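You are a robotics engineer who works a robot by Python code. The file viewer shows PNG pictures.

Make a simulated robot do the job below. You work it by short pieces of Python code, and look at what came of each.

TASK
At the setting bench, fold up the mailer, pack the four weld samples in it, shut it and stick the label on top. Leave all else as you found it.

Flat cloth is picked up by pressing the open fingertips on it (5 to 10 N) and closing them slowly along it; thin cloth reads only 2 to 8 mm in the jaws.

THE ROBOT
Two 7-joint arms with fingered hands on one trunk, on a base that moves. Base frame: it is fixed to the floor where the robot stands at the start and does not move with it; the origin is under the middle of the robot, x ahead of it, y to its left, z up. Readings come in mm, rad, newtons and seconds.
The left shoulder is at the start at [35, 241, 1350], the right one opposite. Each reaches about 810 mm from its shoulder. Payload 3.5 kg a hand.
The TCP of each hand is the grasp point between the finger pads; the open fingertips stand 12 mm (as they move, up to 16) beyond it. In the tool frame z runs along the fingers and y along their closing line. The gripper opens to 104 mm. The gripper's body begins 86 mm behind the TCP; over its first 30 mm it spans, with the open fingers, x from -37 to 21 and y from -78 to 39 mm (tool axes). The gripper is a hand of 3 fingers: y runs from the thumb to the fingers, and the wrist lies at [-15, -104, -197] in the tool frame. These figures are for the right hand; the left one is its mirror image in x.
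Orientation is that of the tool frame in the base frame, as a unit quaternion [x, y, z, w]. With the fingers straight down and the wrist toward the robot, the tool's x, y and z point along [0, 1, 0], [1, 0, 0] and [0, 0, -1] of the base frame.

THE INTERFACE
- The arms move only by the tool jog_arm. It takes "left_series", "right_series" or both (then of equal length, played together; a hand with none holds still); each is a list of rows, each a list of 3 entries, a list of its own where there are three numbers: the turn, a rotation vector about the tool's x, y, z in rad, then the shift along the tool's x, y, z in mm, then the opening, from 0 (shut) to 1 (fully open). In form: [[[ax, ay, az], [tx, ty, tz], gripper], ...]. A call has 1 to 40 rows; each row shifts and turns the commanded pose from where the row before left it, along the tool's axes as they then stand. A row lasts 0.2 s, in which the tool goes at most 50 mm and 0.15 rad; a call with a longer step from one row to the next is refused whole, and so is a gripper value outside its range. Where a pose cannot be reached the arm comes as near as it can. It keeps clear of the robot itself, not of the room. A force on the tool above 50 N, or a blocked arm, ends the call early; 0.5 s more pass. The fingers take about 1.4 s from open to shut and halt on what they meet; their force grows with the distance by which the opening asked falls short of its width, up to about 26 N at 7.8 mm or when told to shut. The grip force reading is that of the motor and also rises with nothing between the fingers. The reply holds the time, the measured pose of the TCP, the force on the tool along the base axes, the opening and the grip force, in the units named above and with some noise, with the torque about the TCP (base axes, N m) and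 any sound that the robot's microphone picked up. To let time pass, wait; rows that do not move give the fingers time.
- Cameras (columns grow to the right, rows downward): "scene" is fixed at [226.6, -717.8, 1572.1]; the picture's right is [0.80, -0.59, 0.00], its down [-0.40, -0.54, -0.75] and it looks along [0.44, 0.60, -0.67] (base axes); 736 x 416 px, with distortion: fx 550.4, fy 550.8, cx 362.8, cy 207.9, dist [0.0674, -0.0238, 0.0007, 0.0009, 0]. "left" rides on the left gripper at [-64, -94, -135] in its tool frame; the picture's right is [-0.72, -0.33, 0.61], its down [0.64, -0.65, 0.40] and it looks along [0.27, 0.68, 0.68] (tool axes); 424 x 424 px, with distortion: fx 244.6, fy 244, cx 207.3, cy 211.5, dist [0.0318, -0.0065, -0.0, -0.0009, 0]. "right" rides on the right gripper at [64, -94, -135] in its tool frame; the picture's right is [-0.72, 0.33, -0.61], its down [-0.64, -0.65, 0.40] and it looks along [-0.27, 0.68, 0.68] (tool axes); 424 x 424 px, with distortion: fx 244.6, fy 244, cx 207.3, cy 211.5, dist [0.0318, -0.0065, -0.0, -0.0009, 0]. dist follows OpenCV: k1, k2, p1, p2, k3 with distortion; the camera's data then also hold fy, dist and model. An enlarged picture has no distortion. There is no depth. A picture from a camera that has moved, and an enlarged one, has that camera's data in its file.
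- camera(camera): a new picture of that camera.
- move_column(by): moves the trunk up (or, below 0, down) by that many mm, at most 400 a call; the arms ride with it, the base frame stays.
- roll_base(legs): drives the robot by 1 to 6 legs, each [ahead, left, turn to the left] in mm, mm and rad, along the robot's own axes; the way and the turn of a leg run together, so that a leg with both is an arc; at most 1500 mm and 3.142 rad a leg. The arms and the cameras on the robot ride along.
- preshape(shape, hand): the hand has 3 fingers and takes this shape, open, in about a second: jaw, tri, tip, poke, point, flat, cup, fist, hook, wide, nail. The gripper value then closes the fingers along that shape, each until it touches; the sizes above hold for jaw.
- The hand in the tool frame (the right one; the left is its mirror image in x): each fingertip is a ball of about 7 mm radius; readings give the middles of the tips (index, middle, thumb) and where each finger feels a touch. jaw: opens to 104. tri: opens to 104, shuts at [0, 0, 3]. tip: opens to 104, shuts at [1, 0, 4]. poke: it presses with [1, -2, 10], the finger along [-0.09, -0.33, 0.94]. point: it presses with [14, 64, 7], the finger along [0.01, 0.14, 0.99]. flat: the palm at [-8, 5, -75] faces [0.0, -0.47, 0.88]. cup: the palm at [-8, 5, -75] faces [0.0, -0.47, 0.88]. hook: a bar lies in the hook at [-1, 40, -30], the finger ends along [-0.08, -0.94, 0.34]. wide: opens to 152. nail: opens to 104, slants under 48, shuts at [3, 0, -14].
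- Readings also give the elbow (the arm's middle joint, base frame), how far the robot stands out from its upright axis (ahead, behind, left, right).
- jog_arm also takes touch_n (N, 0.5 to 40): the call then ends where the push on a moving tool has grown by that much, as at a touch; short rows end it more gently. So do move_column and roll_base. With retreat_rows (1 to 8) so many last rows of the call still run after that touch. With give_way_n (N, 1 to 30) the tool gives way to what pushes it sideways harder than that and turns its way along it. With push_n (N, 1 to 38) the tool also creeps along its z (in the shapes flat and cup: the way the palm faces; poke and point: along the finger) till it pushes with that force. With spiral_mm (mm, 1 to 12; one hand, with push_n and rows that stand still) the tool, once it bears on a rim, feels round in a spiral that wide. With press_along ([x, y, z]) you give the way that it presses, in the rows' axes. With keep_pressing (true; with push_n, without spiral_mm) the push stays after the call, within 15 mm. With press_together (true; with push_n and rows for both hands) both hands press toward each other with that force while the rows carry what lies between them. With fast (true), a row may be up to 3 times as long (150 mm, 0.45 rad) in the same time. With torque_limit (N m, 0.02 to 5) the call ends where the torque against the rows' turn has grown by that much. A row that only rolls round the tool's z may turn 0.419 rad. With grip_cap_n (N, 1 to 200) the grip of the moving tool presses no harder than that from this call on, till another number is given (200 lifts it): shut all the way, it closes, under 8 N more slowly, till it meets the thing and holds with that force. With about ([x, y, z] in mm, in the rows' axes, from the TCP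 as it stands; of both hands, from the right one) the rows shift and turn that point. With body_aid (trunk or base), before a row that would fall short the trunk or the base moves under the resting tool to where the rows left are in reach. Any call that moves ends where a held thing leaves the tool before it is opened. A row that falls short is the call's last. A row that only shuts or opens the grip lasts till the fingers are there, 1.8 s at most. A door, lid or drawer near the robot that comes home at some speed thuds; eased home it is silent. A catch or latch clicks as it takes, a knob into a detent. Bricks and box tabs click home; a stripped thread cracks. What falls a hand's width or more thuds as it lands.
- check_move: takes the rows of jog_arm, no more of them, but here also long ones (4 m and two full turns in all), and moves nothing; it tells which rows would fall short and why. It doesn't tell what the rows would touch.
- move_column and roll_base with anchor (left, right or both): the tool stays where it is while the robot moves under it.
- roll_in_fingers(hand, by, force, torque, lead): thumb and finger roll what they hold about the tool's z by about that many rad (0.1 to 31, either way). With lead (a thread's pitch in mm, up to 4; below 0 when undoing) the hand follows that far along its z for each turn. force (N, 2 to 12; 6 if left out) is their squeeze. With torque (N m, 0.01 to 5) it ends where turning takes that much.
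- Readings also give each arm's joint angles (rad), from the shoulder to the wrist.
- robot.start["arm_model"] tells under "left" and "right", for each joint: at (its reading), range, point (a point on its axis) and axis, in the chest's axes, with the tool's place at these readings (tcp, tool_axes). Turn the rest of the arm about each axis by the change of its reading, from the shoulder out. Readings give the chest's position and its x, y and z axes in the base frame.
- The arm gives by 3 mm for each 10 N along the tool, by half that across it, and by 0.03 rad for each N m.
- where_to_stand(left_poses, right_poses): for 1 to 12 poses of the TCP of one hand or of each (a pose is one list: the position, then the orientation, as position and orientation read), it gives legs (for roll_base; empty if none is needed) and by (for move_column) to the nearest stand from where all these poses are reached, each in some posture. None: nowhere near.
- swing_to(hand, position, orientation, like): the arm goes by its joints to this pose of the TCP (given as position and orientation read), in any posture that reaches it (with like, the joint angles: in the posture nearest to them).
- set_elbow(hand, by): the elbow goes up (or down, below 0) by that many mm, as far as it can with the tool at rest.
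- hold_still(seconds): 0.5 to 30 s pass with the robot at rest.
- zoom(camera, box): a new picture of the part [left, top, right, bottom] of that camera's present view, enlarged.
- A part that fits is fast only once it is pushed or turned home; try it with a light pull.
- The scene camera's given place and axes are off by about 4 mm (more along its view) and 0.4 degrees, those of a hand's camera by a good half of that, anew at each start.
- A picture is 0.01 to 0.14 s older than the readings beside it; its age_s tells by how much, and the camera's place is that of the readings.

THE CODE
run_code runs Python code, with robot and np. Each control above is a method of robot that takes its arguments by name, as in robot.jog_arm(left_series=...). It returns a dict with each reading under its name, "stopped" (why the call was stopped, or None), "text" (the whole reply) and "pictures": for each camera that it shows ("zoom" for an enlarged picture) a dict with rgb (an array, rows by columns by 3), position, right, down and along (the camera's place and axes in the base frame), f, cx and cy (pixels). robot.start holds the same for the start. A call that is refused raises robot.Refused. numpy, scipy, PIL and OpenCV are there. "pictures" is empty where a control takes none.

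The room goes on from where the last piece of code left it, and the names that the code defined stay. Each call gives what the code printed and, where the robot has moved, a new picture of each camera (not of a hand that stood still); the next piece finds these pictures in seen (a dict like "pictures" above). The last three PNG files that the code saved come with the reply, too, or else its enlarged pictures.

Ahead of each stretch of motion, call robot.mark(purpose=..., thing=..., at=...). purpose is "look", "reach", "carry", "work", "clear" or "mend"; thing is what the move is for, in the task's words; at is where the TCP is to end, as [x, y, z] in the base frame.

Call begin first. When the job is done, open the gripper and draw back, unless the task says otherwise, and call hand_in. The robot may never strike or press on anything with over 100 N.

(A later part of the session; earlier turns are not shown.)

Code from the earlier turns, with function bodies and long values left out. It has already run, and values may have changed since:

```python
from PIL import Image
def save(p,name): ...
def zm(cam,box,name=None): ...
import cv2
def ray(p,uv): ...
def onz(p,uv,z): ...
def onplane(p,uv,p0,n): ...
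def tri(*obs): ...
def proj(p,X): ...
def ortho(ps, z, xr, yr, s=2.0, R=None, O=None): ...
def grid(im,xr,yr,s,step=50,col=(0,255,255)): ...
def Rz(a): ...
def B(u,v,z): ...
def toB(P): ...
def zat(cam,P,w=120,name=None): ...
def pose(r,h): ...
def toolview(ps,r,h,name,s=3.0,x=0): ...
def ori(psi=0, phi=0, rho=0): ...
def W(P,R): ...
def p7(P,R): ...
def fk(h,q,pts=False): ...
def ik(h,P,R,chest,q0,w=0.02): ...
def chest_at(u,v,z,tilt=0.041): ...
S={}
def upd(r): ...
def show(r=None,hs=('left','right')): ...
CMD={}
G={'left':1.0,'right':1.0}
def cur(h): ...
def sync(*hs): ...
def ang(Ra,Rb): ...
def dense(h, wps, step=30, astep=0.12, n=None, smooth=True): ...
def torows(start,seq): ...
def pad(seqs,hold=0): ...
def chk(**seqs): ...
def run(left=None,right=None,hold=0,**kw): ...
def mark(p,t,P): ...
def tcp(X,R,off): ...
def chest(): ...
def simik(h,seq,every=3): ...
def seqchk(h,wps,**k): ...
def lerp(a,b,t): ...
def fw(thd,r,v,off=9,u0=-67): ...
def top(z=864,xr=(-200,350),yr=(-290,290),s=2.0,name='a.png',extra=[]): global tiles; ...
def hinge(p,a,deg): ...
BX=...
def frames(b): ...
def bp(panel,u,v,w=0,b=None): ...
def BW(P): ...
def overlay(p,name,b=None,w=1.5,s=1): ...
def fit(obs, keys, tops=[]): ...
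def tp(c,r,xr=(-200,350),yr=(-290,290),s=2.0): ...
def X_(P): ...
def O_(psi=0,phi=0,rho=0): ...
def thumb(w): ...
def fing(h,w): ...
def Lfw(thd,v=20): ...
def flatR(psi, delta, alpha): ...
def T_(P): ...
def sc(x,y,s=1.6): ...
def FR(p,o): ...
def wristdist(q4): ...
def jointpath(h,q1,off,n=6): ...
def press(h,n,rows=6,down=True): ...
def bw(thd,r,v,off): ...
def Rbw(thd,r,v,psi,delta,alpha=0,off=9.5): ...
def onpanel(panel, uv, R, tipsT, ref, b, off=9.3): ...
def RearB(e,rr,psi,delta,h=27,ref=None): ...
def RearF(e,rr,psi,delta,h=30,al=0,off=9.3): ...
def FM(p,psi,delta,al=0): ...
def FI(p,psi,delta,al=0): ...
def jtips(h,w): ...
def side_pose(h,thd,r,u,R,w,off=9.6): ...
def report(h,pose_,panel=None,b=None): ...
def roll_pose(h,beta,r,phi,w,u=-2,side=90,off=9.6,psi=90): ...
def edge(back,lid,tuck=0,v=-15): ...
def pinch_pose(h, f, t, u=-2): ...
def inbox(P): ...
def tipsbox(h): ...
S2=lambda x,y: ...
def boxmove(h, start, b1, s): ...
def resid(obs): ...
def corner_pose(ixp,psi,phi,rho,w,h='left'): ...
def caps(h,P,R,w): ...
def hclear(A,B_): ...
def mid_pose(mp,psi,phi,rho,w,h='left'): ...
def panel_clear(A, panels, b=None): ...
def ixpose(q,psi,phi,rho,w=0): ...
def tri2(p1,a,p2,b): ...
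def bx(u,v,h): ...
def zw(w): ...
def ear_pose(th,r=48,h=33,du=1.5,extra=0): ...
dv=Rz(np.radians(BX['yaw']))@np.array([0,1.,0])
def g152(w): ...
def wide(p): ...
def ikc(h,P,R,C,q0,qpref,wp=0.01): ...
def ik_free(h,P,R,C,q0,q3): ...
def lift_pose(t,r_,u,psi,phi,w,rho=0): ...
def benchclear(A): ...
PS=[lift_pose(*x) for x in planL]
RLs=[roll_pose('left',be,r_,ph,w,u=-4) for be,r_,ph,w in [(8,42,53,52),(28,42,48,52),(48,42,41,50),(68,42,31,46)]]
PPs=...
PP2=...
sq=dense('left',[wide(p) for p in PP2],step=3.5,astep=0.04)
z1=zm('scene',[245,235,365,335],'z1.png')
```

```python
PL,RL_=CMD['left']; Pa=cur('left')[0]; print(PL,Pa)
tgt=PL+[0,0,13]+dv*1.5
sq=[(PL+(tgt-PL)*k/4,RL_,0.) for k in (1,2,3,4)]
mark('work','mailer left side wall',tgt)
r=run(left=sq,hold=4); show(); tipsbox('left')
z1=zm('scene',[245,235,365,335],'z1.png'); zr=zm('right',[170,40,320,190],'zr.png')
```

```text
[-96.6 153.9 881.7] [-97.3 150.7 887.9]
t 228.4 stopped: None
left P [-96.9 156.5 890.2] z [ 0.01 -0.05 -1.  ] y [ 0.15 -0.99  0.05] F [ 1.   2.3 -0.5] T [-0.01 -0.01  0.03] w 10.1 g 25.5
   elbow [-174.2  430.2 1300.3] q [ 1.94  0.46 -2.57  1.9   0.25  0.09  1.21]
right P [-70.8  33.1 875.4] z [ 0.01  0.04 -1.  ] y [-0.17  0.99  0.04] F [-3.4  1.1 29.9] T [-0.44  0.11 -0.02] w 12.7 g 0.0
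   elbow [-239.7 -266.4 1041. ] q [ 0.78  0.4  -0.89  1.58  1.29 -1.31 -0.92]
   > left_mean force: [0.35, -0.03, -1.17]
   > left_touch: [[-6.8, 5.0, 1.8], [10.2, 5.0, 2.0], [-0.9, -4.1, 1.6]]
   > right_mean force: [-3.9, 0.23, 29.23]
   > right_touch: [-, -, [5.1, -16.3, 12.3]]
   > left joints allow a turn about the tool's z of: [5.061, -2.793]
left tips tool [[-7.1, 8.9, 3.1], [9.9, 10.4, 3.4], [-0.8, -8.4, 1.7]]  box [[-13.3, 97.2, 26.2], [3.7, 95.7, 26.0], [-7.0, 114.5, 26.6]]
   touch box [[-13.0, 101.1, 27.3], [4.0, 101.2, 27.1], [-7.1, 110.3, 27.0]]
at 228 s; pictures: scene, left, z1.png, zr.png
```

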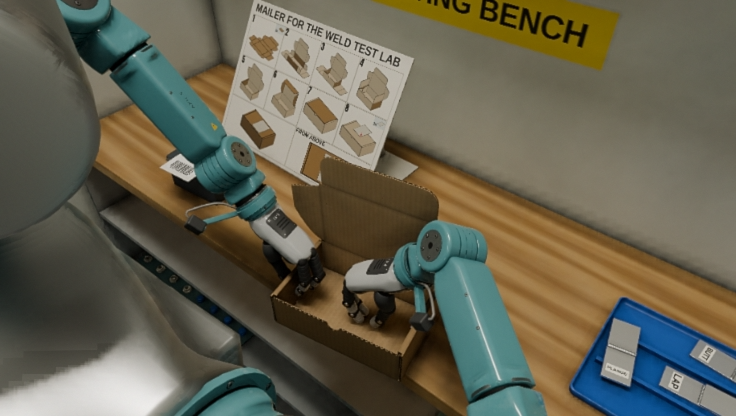

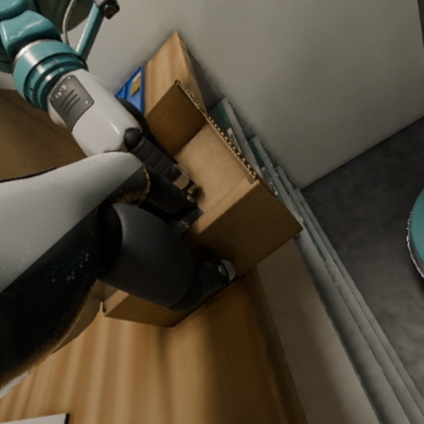

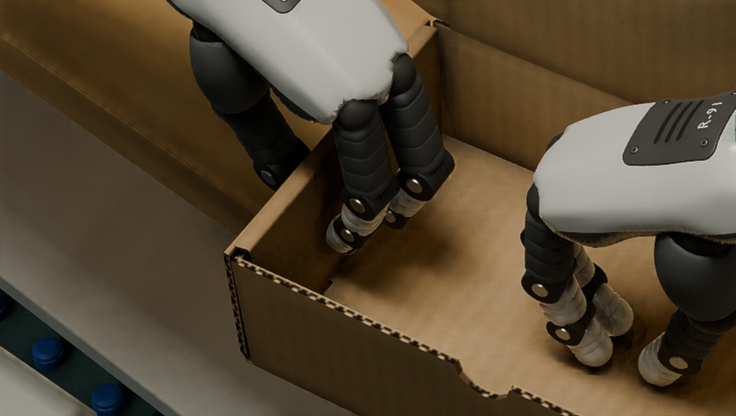

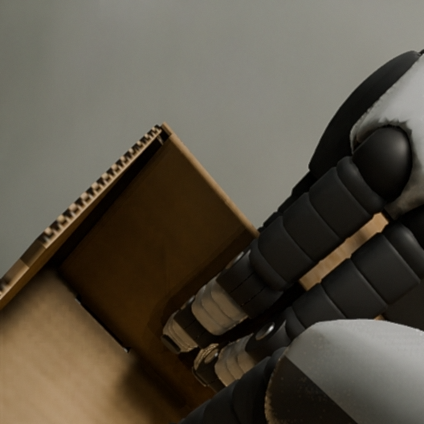

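```python
PL,RL_=CMD['left']; print(PL,cur('left')[0])
sq=[(PL+[0,0,-3.0*k],RL_,0.) for k in range(1,8)]
mark('work','mailer left side wall',sq[-1][0])
r=run(left=sq,hold=2); show(); tipsbox('left')
z1=zm('scene',[260,275,310,315],'z1.png'); zr=zm('right',[185,70,265,170],'zr.png')
```

```text
[-96.8 155.4 894.7] [-96.9 156.5 890.2]
t 230.3 stopped: None
left P [-97.9 154.7 882.9] z [ 0.01 -0.06 -1.  ] y [ 0.15 -0.99  0.06] F [-2.5  9.2 24.9] T [0.03 0.04 0.01] w 10.3 g 26.0
   elbow [-173.5  433.2 1289.5] q [ 1.9   0.47 -2.55  1.87  0.24  0.09  1.19]
right P [-71.   32.4 875.3] z [ 0.01  0.04 -1.  ] y [-0.17  0.99  0.03] F [-2.9 -0.1 29.1] T [-0.46  0.03 -0.03] w 13.0 g 0.1
   elbow [-239.7 -266.4 1041. ] q [ 0.78  0.4  -0.89  1.58  1.29 -1.31 -0.93]
   > left_mean force: [-4.56, 8.06, 25.36]
   > left_touch: [[-7.7, 5.3, 2.0], [9.9, 5.1, 0.4], [-1.3, -5.2, 2.2]]
   > right_mean force: [-3.04, -0.69, 28.46]
   > right_touch: [-, -, [3.3, -16.1, 12.0]]
   > left joints allow a turn about the tool's z of: [5.061, -2.967]
   > heard: click, click
left tips tool [[-7.0, 8.7, 1.3], [9.1, 8.8, 2.0], [-0.8, -8.4, 1.7]]  box [[-14.6, 95.8, 20.7], [1.5, 95.6, 20.1], [-8.3, 112.8, 19.3]]
   touch box [[-15.2, 99.1, 19.8], [2.3, 99.4, 21.5], [-8.8, 109.6, 19.0]]
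at 230 s; pictures: scene, left, z1.png, zr.png
```

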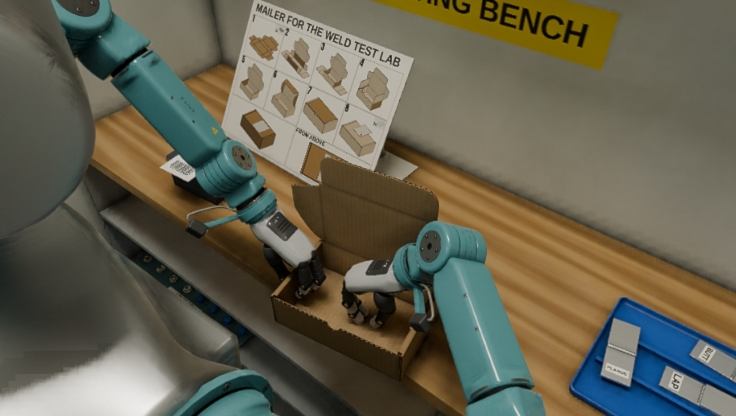

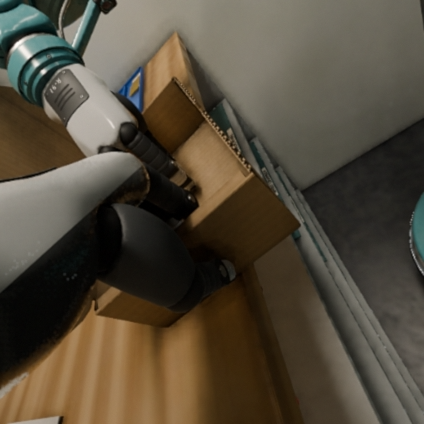

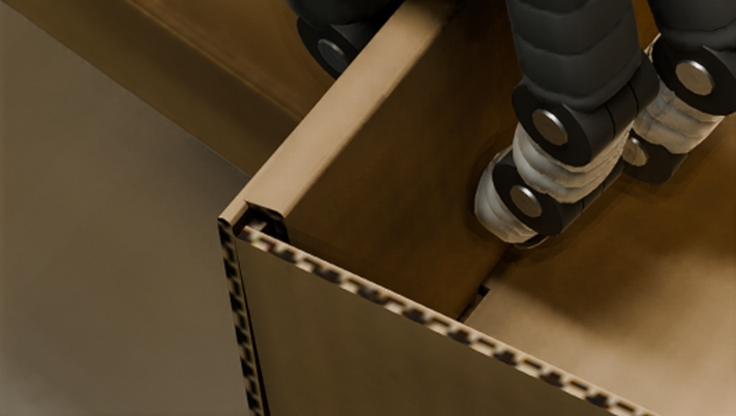

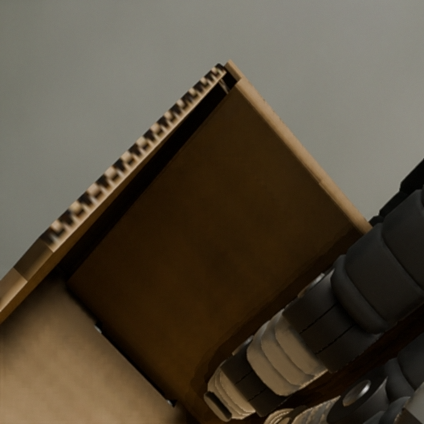

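```python
print(r['stands out'],r['trunk travel left (down, up)'],r['robot x, y, heading'],r['chest position'])
BX.update(sideL=90,topL=90,inL=90,earFL=90,earBL=90)
PL,RL_=CMD['left']; PR,RR_=CMD['right']; PLa=cur('left')[0]; print(PL,PLa,PR,cur('right')[0])
b1=dict(u=-18,v=35,yaw=-1)
PLs=(PLa+[0,0,2.0],RL_)
sl=[(PL+[0,0,6],RL_,0.),(*PLs,0.)]+[(*PLs,0.)]*4+[(*boxmove('left',PLs,b1,s),0.) for s in (0.1,0.3,0.5,0.7,0.9,1.0)]
wR=[(PR+[0,0,16],RR_,10),(PR+[-4,0,100],RR_,10),(np.array([-70,-70,1000.]),ori(80,2,0),25),(np.array([-40,-200,1020.]),ori(35,0,0),45),(np.array([10,-330,1020.]),ori(-5,0,0),60)]
sr=dense('right',wR,step=30,astep=0.13)
chk(left=sl,right=sr)
print([panel_clear(caps('right',a[0],a[1],a[2]*104),['lid','wingR','tuck','front','sideR','inR'])[0] for a in sr])
simik('right',sr,3)
```

```text
[504.0, 240.0, 437.0, 411.0] [-344.0, 410.0] [131.3, -393.4, 0.297] [159.1, -380.9, 1249.6]
[-96.8 155.4 873.7] [-97.9 154.7 882.9] [-71.2  29.8 862.4] [-71.   32.4 875.3]
check 19 rows: every row is in reach
left fingertips at the last pose, as now bent (base frame): [[555.0, -196.0, 882.0], [571.0, -191.0, 882.0], [556.0, -177.0, 882.0]]
right fingertips at the last pose, as now bent (base frame): [[736.0, -619.0, 1014.0], [739.0, -636.0, 1014.0], [713.0, -630.0, 1016.0]]
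[8.2, 7.9, 9.5, 14.7, 26.1, 37.5, 38.7, 37.4, 33.5, 31.8, 37.6, 48.4, 64.2, 86.5, 112.6, 141.0, 171.2, 202.6, 208.2]
0 [-71.5  29.8 892.1] [ 0.81  0.4  -0.88  1.61  1.32 -1.35 -0.89] elb [-236.8 -271.4 1044.8] wr [ -38.8  -77.7 1085.5] 0.0 0.0
3 [-75.   25.7 970.3] [ 0.9   0.44 -0.82  1.77  1.36 -1.45 -0.68] elb [-220.5 -281.9 1068.4] wr [ -47.7  -83.3 1163.7] 0.0 0.0
6 [-70.3 -66.1 999.2] [ 0.82  0.7  -0.64  1.96  1.4  -1.43 -0.5 ] elb [-260.2 -355.3 1082.7] wr [ -73.2 -178.4 1192.6] 0.0 0.0
9 [ -59.7 -130.6 1012.9] [ 0.72  0.88 -0.51  2.07  1.32 -1.37 -0.22] elb [-297.7 -398.4 1098.9] wr [-100.9 -231.9 1208.1] 0.0 0.0
12 [ -42.7 -190.7 1019.9] [ 0.63  1.   -0.41  2.1   1.19 -1.33  0.08] elb [-325.  -423.2 1115.2] wr [-115.8 -267.5 1216.9] 0.0 0.0
15 [ -20.2 -258.2 1020. ] [ 0.56  1.08 -0.32  2.06  1.05 -1.32  0.34] elb [-344.3 -437.4 1127.5] wr [-116.  -302.4 1217.2] 0.0 0.0
18 [  10. -330. 1020.] [ 0.58  1.08 -0.3   1.91  0.89 -1.37  0.55] elb [-341.3 -437.4 1129.9] wr [ -95.4 -336.  1217.2] 0.0 0.0
at 230 s; pictures: scene
```

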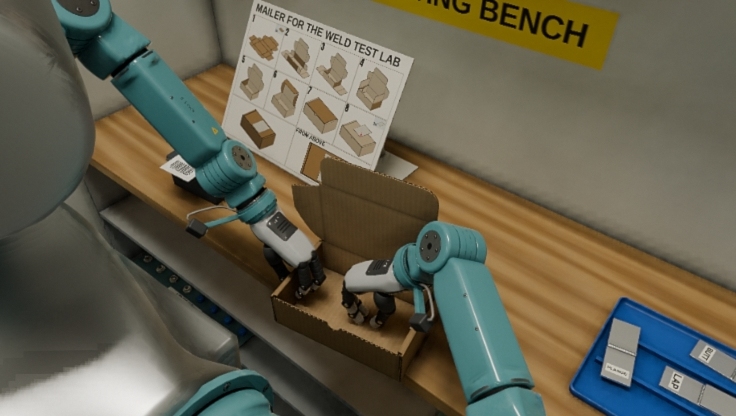

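```python
wR=[(PR+[0,0,16],RR_,10),(PR+[-4,0,100],RR_,10),(np.array([-60,-70,995.]),ori(80,2,0),25),(np.array([-20,-200,1005.]),ori(35,0,0),45),(np.array([35,-330,1000.]),ori(-5,0,0),60)]
sr=dense('right',wR,step=30,astep=0.13)
sr=[(PR+[0,0,12],RR_,10/104)]+sr
sl=[(PL+[0,0,6],RL_,0.),(*PLs,0.)]+[(*PLs,0.)]*5+[(*boxmove('left',PLs,b1,s),0.) for s in (0.08,0.25,0.45,0.65,0.82,0.94,1.0)]
mark('carry','mailer',sl[-1][0])
r=run(left=sl,right=sr,hold=1); show(); BX.update(b1)
overlay(robot.camera(camera='scene')['pictures']['scene'],'s.png',s=2)
pr=robot.camera(camera='right')['pictures']['right']; Image.fromarray(cv2.resize(np.asarray(pr['rgb']).astype(np.uint8),None,fx=2.2,fy=2.2,interpolation=cv2.INTER_CUBIC)).save('r.png')
```

```text
t 234.7 stopped: None
left P [-25.4 141.  886.4] z [-0.01 -0.06 -1.  ] y [-0.02 -1.    0.06] F [-1.   0.9  4.1] T [-0.03  0.01 -0.01] w 8.9 g 26.0
   elbow [-154.7  388.9 1270.7] q [ 1.83  0.33 -2.5   1.45  0.01  0.49  1.38]
right P [  34.  -330.5  997.2] z [ 0.    0.01 -1.  ] y [ 1.   -0.09  0.  ] F [ 0.5  0.6 -0.2] T [ 0.02  0.01 -0.01] w 60.1 g 0.0
   elbow [-323.9 -426.6 1117.3] q [ 0.63  1.02 -0.35  1.81  0.84 -1.33  0.51]
   > left_touch: [[-3.0, 6.8, 1.9], [9.8, 4.3, 2.3], [1.1, -4.0, 2.7]]
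   > left joints allow a turn about the tool's z of: [5.934, -3.491]
   > right joints allow a turn about the tool's z of: [2.793, -1.92]
at 235 s; pictures: scene, right, left, s.png, r.png
```

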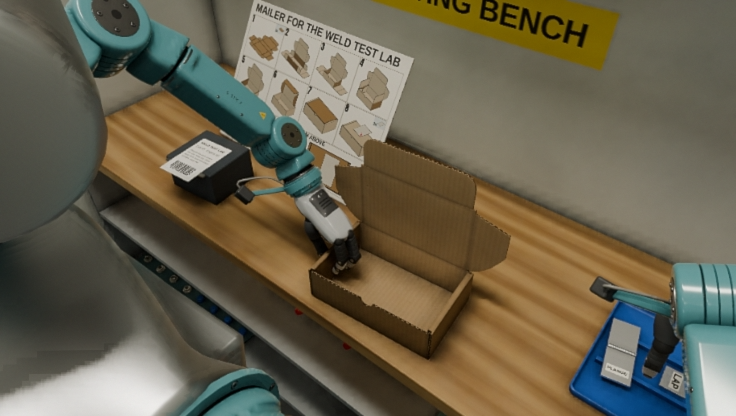

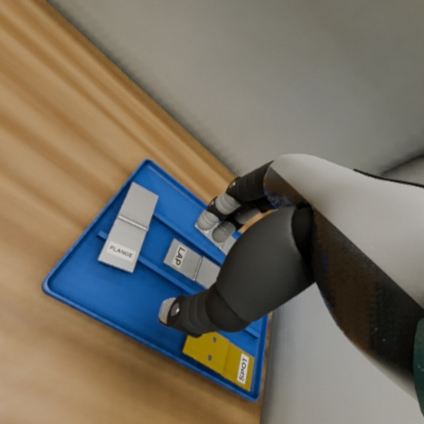

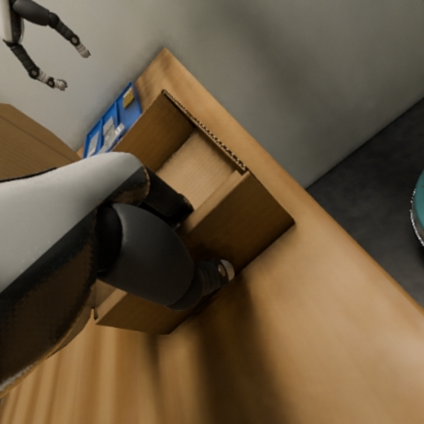

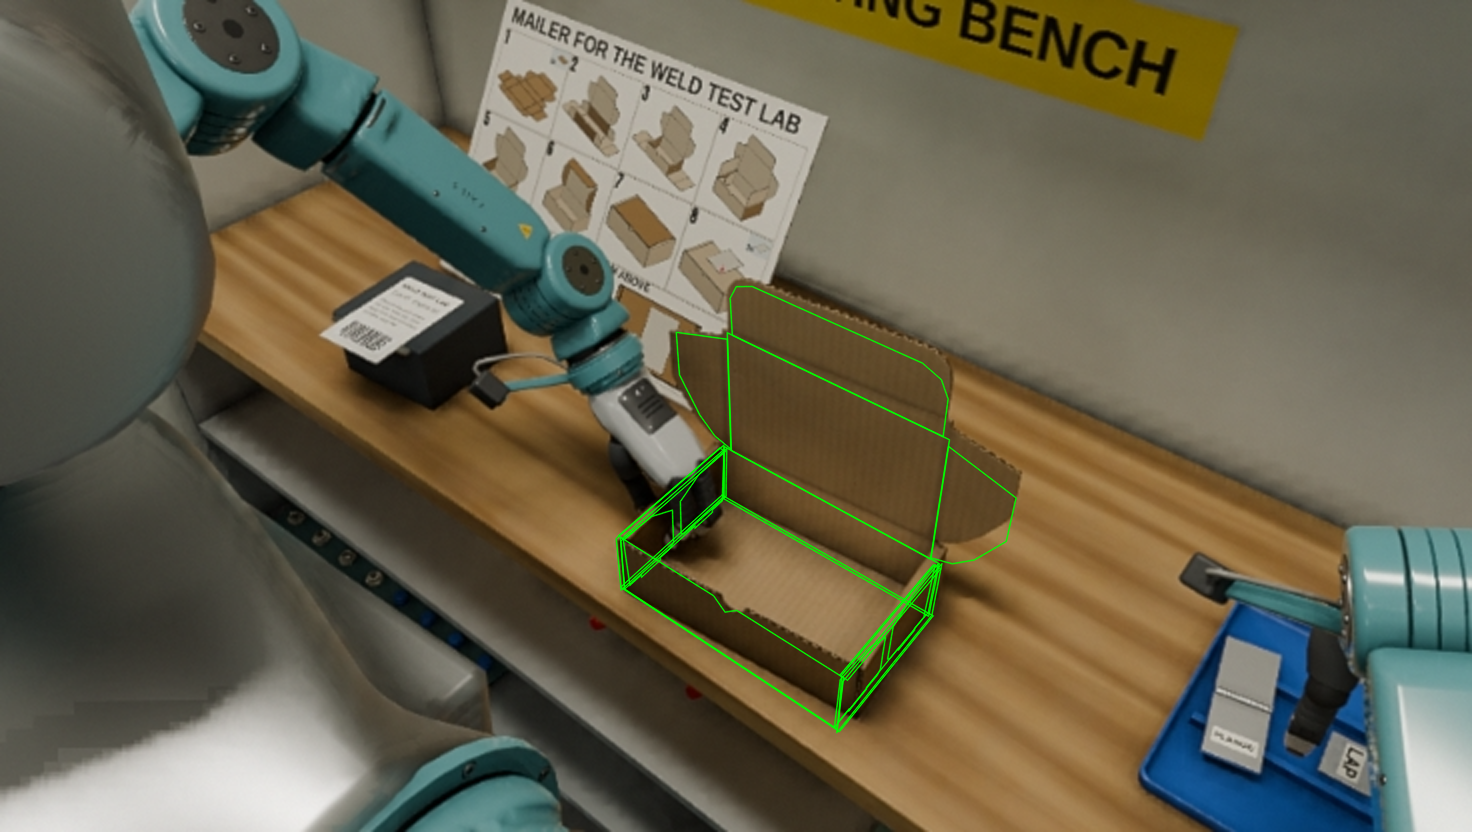

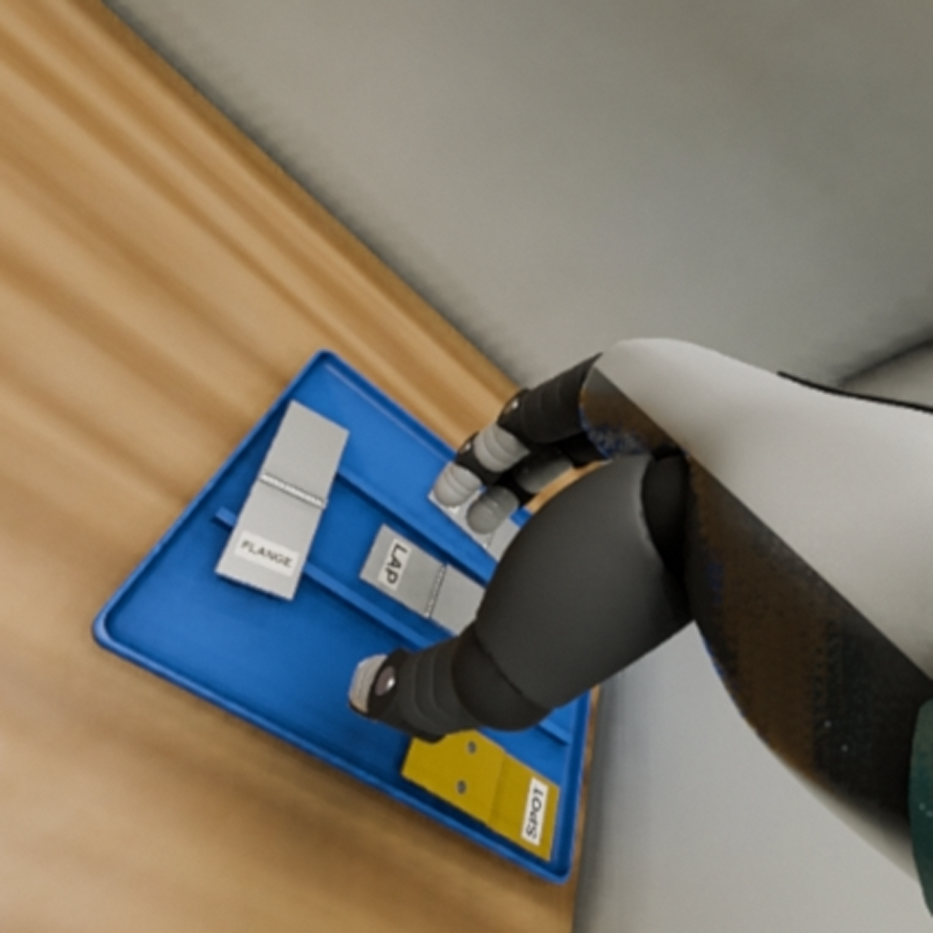

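```python
za=zm('right',[85,170,235,320],'za.png'); zb=zm('right',[165,305,275,415],'zb.png'); zc=zm('scene',[560,290,736,410],'zc.png')
```

```text
at 235 s; pictures: za.png, zb.png, zc.png
```

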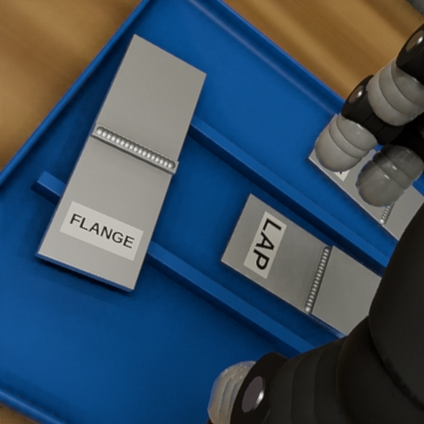

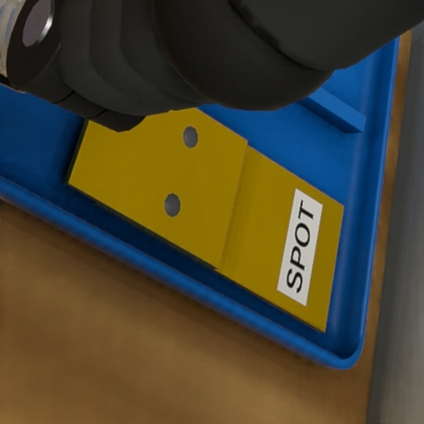

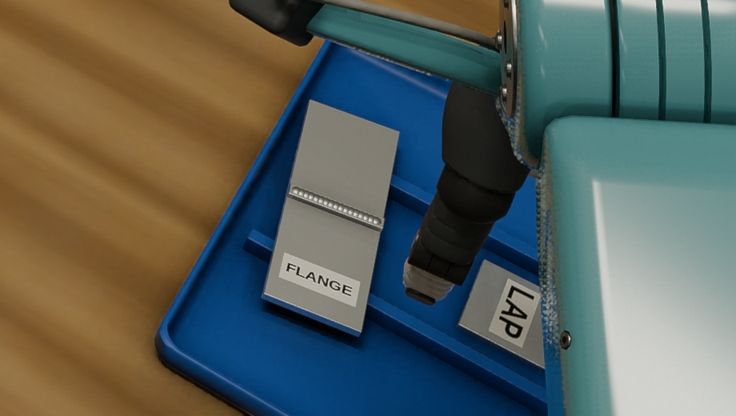

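```python
zd=zm('left',[75,78,155,158]); Image.fromarray(cv2.resize(np.asarray(zd['rgb']).astype(np.uint8),None,fx=2,fy=2,interpolation=cv2.INTER_CUBIC)).save('zd.png')
for n,a,b in [('F far-left',(135,35),(310,99)),('F far-right',(207,73),(400,131)),('F near-right',(134,288),(360,332)),('F near-left',(37,254),(263,294)),('LAP far-left',(250,194),(485,260)),('LAP near-left',(221,260),(459,323))]:
    P,e=tri2(za,a,zc,b); print(n,P,round(e,1),proj(zd,BW(P))[0]*2)
```

```text
F far-left [ 143.  -265.8  891.9] 0.6 [157.8 852.5]
F far-right [ 156.1 -302.   884.7] 0.2 [160.6 837.8]
F near-right [  52.8 -320.1  879.4] 0.5 [490.8 456. ]
F near-left [  45.4 -283.3  880.3] 0.2 [520.4 490.5]
LAP far-left [ 123.8 -350.7  870.9] 1.0 [315.1 672.5]
LAP near-left [  86.4 -350.6  872. ] 0.8 [415.9 545.7]
at 235 s; pictures: zd.png
```

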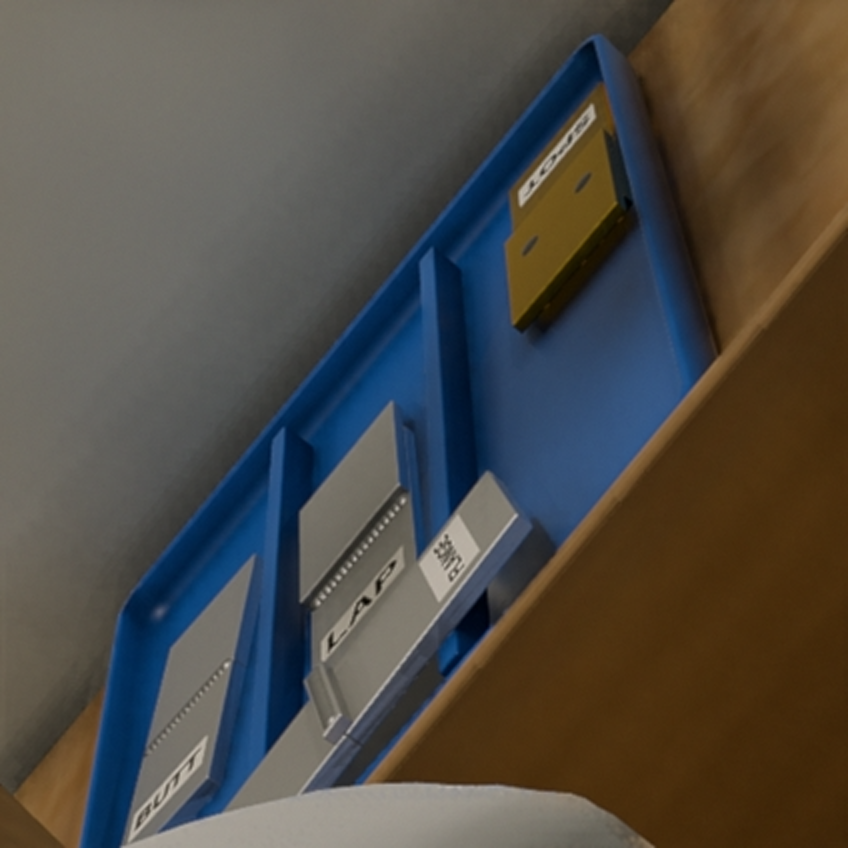

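```python
for n,p,a,b in [('F near-right',za,(134,288),(488,473)),('F near-left',za,(37,254),(520,513)),('F flange L',za,(96,128),(333,733)),('F flange R',za,(178,165),(312,668)),
  ('S left near',zb,(68,182),(627,205)),('S left far',zb,(88,121),(514,322)),('S step near',zb,(217,267),(603,128)),('S step far',zb,(248,141),(504,246)),('S right near',zb,(326,330),(601,84)),('S right far',zb,(344,205),(511,192)),('div1 right end',zb,(365,118),(431,248)),
  ('LAP weld near',za,(307,311),(404,500)),('LAP weld far',za,(327,248),(315,604)),('BUTT weld near',za,(382,222),(229,662)),('BUTT left near',za,(308,157),(209,775)),('tray near right',zb,(348,366),(598,37))]:
    P,e=tri2(p,a,zd,S2(*b)); print(n,P,round(e,1))
def onzB(p,uv,z):
    o,d=ray(p,uv); t=(z-o[2])/d[2]; return toB(o+t*d)
```

```text
F near-right [  55.  -320.8  877.4] 2.3
F near-left [  47.9 -283.6  877.4] 2.4
F flange L [ 104.1 -275.3  878.9] 2.9
F flange R [ 109.  -311.8  881.1] 1.5
S left near [   9.2 -414.1  869.4] 1.1
S left far [  36.6 -413.9  870.1] 21.7
S step near [   6.8 -471.1  871.8] 2.5
S step far [  44.9 -474.4  871.1] 3.6
S right near [   5.4 -522.   868.5] 2.7
S right far [  42.4 -523.4  868.3] 2.6
div1 right end [  68.7 -521.5  875.2] 0.5
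LAP weld near [  91.9 -400.5  867.8] 3.9
LAP weld far [ 125.8 -399.7  868.3] 2.7
BUTT weld near [ 159.8 -426.6  868.4] 3.3
BUTT left near [ 165.8 -372.1  868.3] 2.6
tray near right [  -2.2 -526.7  875. ] 2.7
at 235 s; pictures: none, as the robot has not moved
```

```python
for uv in [(578,880),(598,690),(571,930)]: print('right wall foot',onzB(pr,sc(*uv,2.2),860))
PL,RL_=CMD['left']
wL=[(PL+[0,0,1],RL_,g152(24)),(PL+[0,0,30],RL_,g152(30)),(PL+[-3,0,85],RL_,g152(34)),(bx(-40,190,165),O_(-50,0,-15),g152(40)),(bx(-60,240,215),O_(-5,0,-32),g152(45))]
sq=[(PL,RL_,14/152),(PL+[0,0,1],RL_,24/152)]; CM=dict(CMD); G['left']=24/152; sq+=dense('left',wL[1:],step=30,astep=0.13)
chk(left=sq)
print([panel_clear(caps('left',a[0],a[1],a[2]*152),['lid','wingL','tuck','front','sideL','inL'])[0] for a in sq])
mark('clear','mailer',wL[-1][0])
r=run(left=sq); show(hs=('left',))
zs=zm('scene',[290,130,530,380],'zs.png'); overlay(robot.camera(camera='left')['pictures']['left'],'l.png',s=2)
```

```text
right wall foot [   3.5 -554.   860. ]
right wall foot [ 117.2 -557.4  860. ]
right wall foot [ -19.4 -551.9  860. ]
check 17 rows: left hand would fall short: row 13, 14, 15, 16, 17 (row 13: joint 3, 7 at its end (1 is at the shoulder); short by 5.0 mm and 0.052 rad; another posture of the arm reaches the last pose; with body_aid the robot looks for a place from which the rows are in reach)
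left fingertips at the last pose, as now bent (base frame): [[485.0, -70.0, 1074.0], [482.0, -57.0, 1067.0], [466.0, -70.0, 1073.0]]
[1.4, 6.4, 9.4, 19.2, 40.5, 39.9, 42.3, 45.9, 47.3, 51.5, 58.4, 69.8, 83.3, 96.5, 106.3, 116.3, 124.4]
t 239.4 stopped: None
left P [ -61.7  244.6 1041.7] z [-0.2  -0.3  -0.93] y [ 0.79 -0.61  0.02] F [ 0.2  0.5 -0.5] T [-0.01  0.03  0.02] w 41.7 g 0.0
   elbow [-284.4  535.5 1353.6] q [ 2.38  0.92 -2.58  2.03 -0.8   0.35  2.98]
   > left hand out of reach, approached as far as the arm can: row 13 (row 13: joint 3, 7 at its end (1 is at the shoulder); short by 6.0 mm and 0.052 rad)
   > left joints allow a turn about the tool's z of: [6.283, 0.0]
at 239 s; pictures: scene, left, zs.png, l.png
```

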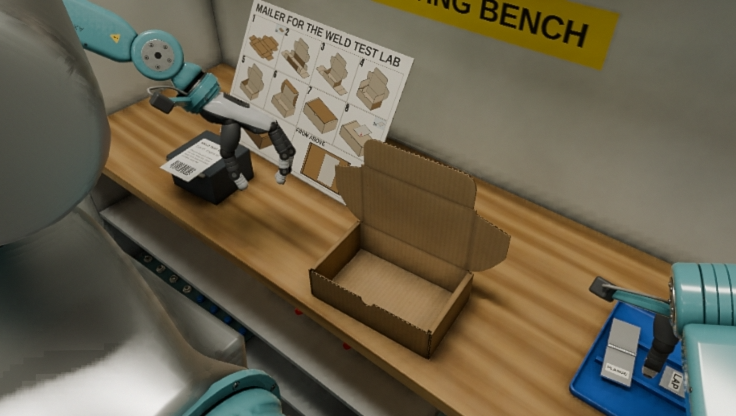

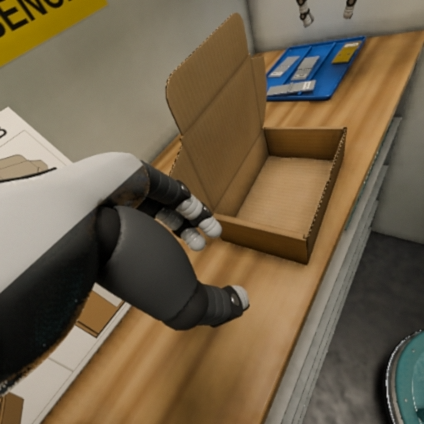

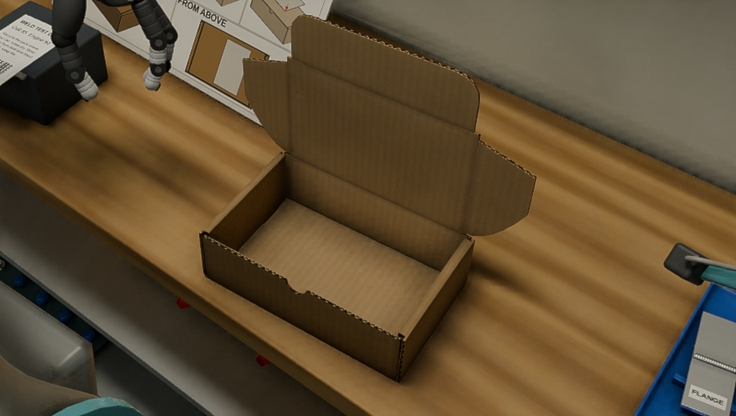

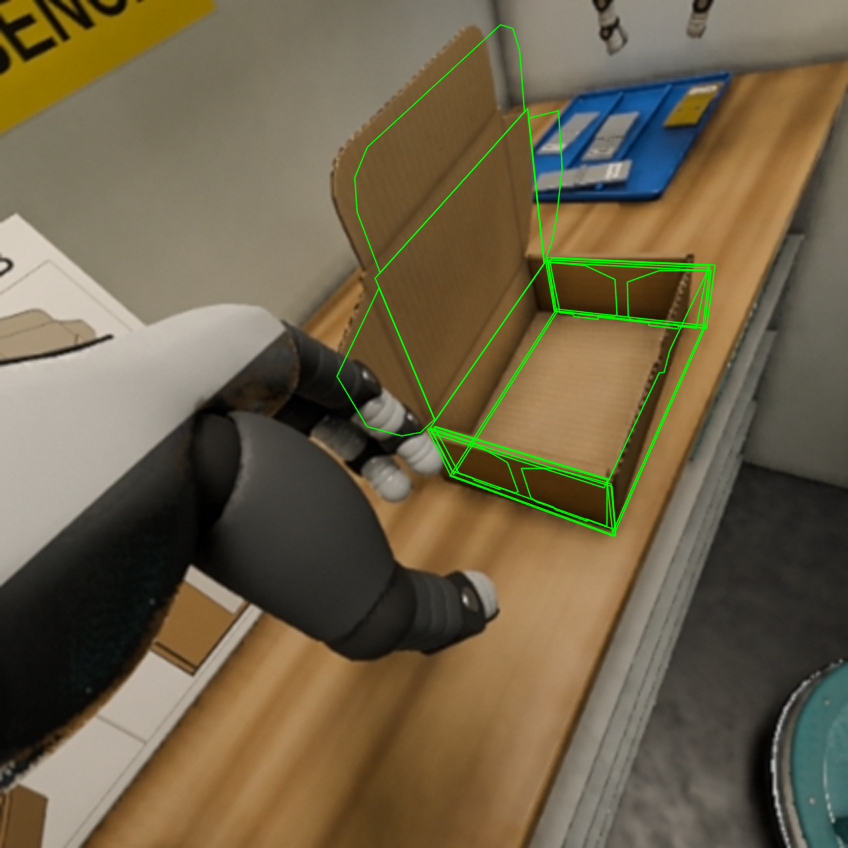

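```python
sync('left'); pl=robot.camera(camera='left')['pictures']['left']
obs=[(zs,(203,234),'front',(-129.5,105,0)),(zs,(401,337),'front',(-129.5,-105,0)),(zs,(399,381),'sideR',(-68,-108,-1)),(zs,(205,276),'front',(-68.5,105,-1.5)),(zs,(471,237),'sideR',(68,-171,0)),(zs,(284,152),'sideL',(68,171,0)),(zs,(480,135),'lid',(259.5,-97.5,0)),(zs,(289,57),'lid',(259.5,97.5,0)),(zs,(535,177),'wingR',(234,-151,0)),(zs,(243,59),'wingL',(234,151,0)),
(pl,S2(691,256),'sideR',(-68,-171,0)),(pl,S2(613,487),'sideL',(-68,171,0)),(pl,S2(615,531),'sideL',(-68,108,-1)),(pl,S2(503,110),'lid',(259.5,-97.5,0)),(pl,S2(363,270),'lid',(259.5,97.5,0))]
fit(obs,['u','v','yaw','front','back','lid','wingL','wingR']); 
C0=chest(); sh=np.array([0.956*70+0.293*30,0.293*70-0.956*30,0]); C1=(C0[0]+sh,C0[1])
q=np.array(S['r']['right_joint angles'])
for n,P,R in [('BUTT',[182,-426,872],ori(-3,0,0)),('LAP',[108,-405,874],ori(0,0,0)),('SPOT',[26,-468,874],ori(0,0,-7)),('FLANGE',[103,-293,880],ori(100,0,0)),('A',bx(3,28,15),O_(90,0,0)),('B',bx(3,-28,15),O_(90,0,0))]:
    q,e,a=ikc('right',*W(np.array(P,float),R),C1,q,np.array([0.6,0.6,-0.6,1.5,q[4],q[5],q[6]])); o=fk('right',q,True)[2]
    print(n,np.array2string(q,precision=2),'elb',toB(C1[0]+C1[1]@o[3]),'wr',toB(C1[0]+C1[1]@o[5]),round(e,1),round(a,1))
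```

```text
{'u': -9.0, 'v': 35.7, 'yaw': 3.3, 'front': 90.1, 'back': 91.4, 'lid': -0.1, 'wingL': 0.4, 'wingR': -4.9} rms 1.54 max 5.76
BUTT [ 0.77  0.78 -0.47  1.08  0.86 -0.93  0.03] elb [-201.  -405.7 1085. ] wr [  76.9 -435.6 1069.2] 0.0 0.0
LAP [ 0.44  0.97 -0.37  1.52  0.87 -0.95  0.23] elb [-274.7 -447.7 1084.4] wr [   3.6 -420.1 1071.2] 0.0 0.0
SPOT [-0.08  1.15 -0.01  1.74  0.85 -0.84  0.25] elb [-353.7 -481.3 1117. ] wr [ -78.4 -458.9 1071.6] 0.0 0.0
FLANGE [ 1.01  0.56 -0.51  0.76  1.37 -1.71 -1.78] elb [-139.7 -351.4 1102. ] wr [ 136.  -393.2 1077.2] 0.1 0.0
A [ 0.63  0.09 -0.66  1.59  0.9  -1.52 -0.81] elb [-192.4 -212.1  994.7] wr [  13.5  -39.6 1073.6] 0.0 0.0
B [ 0.61  0.24 -0.63  1.67  1.02 -1.52 -0.84] elb [-197.  -259.4  997.1] wr [  16.7  -95.5 1073.6] 0.0 0.0
at 239 s; pictures: none, as the robot has not moved
```

```python
mark('reach','weld sample BUTT',[114,-330,997])
r=upd(robot.roll_base(legs=[[80,0,0]])); sync(); show()
r=upd(robot.preshape(shape='nail',hand='right')); G['right']=1.0; print(r['right_fingertips'],r['right_gripper_width'],r['right_shape'],r['robot x, y, heading'])
pr=robot.camera(camera='right')['pictures']['right']; Image.fromarray(cv2.resize(np.asarray(pr['rgb']).astype(np.uint8),None,fx=2.2,fy=2.2,interpolation=cv2.INTER_CUBIC)).save('r.png')
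```

```text
t 241.0 stopped: None
left P [  18.7  245.4 1041.9] z [-0.2  -0.3  -0.93] y [ 0.79 -0.61  0.03] F [-0.6 -0.2  0.6] T [-0.02 -0.03  0.02] w 41.6 g 0.0
   elbow [-204.9  533.6 1352.6] q [ 2.38  0.92 -2.58  2.02 -0.8   0.36  2.98]
right P [ 113.5 -328.2  997. ] z [ 0.  0. -1.] y [ 1.   -0.09  0.  ] F [0.3 0.2 0.7] T [0.   0.01 0.04] w 60.4 g 0.0
   elbow [-242.  -426.2 1114.1] q [ 0.63  1.02 -0.36  1.82  0.84 -1.34  0.51]
[[0.6, 56.7, 2.4], [-9.5, -2.5, -45.0], [0.1, -59.0, 1.7]] 95.8 nail [208.0, -365.4, 0.306]
at 242 s; pictures: scene, right, left, r.png
```

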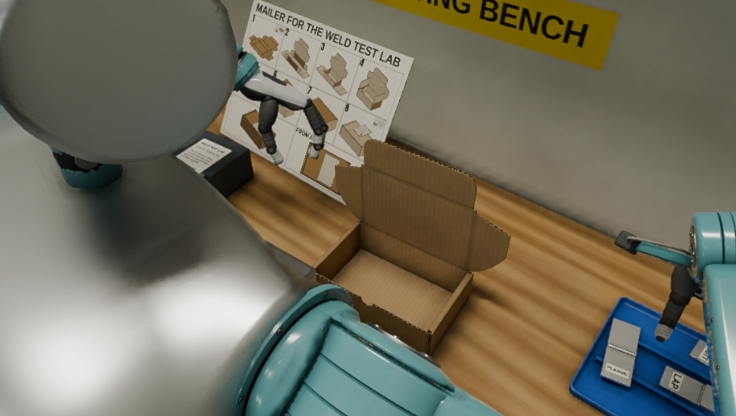

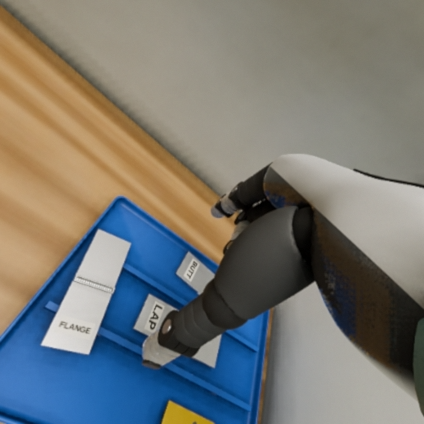

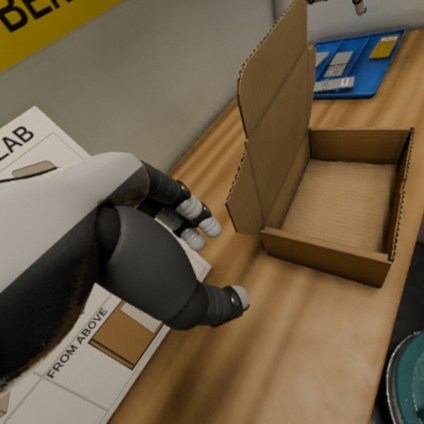

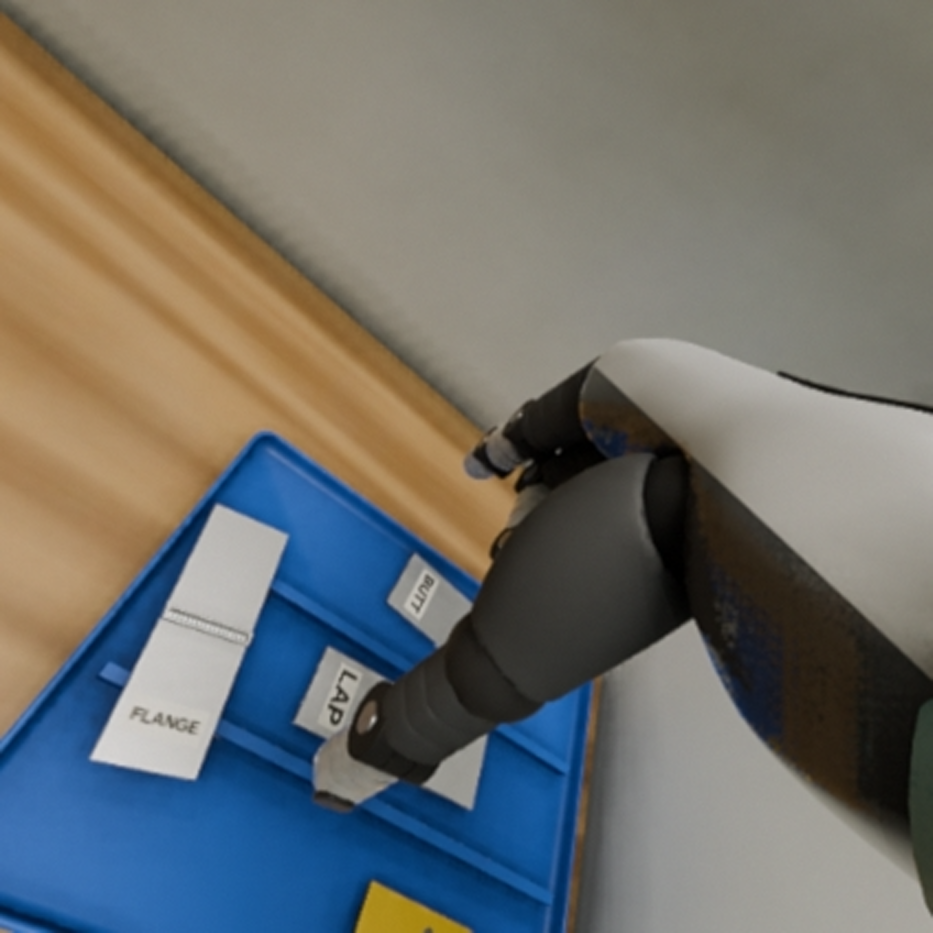

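```python
ze=zm('right',[130,215,240,325]); Image.fromarray(cv2.resize(np.asarray(ze['rgb']).astype(np.uint8),None,fx=2,fy=2,interpolation=cv2.INTER_CUBIC)).save('ze.png')
zf=zm('left',[305,25,405,125]); Image.fromarray(cv2.resize(np.asarray(zf['rgb']).astype(np.uint8),None,fx=2,fy=2,interpolation=cv2.INTER_CUBIC)).save('zf.png')
zg=zm('right',[190,300,280,424]); Image.fromarray(cv2.resize(np.asarray(zg['rgb']).astype(np.uint8),None,fx=2,fy=2,interpolation=cv2.INTER_CUBIC)).save('zg.png')
```

```text
at 245 s; pictures: ze.png, zf.png, zg.png
```

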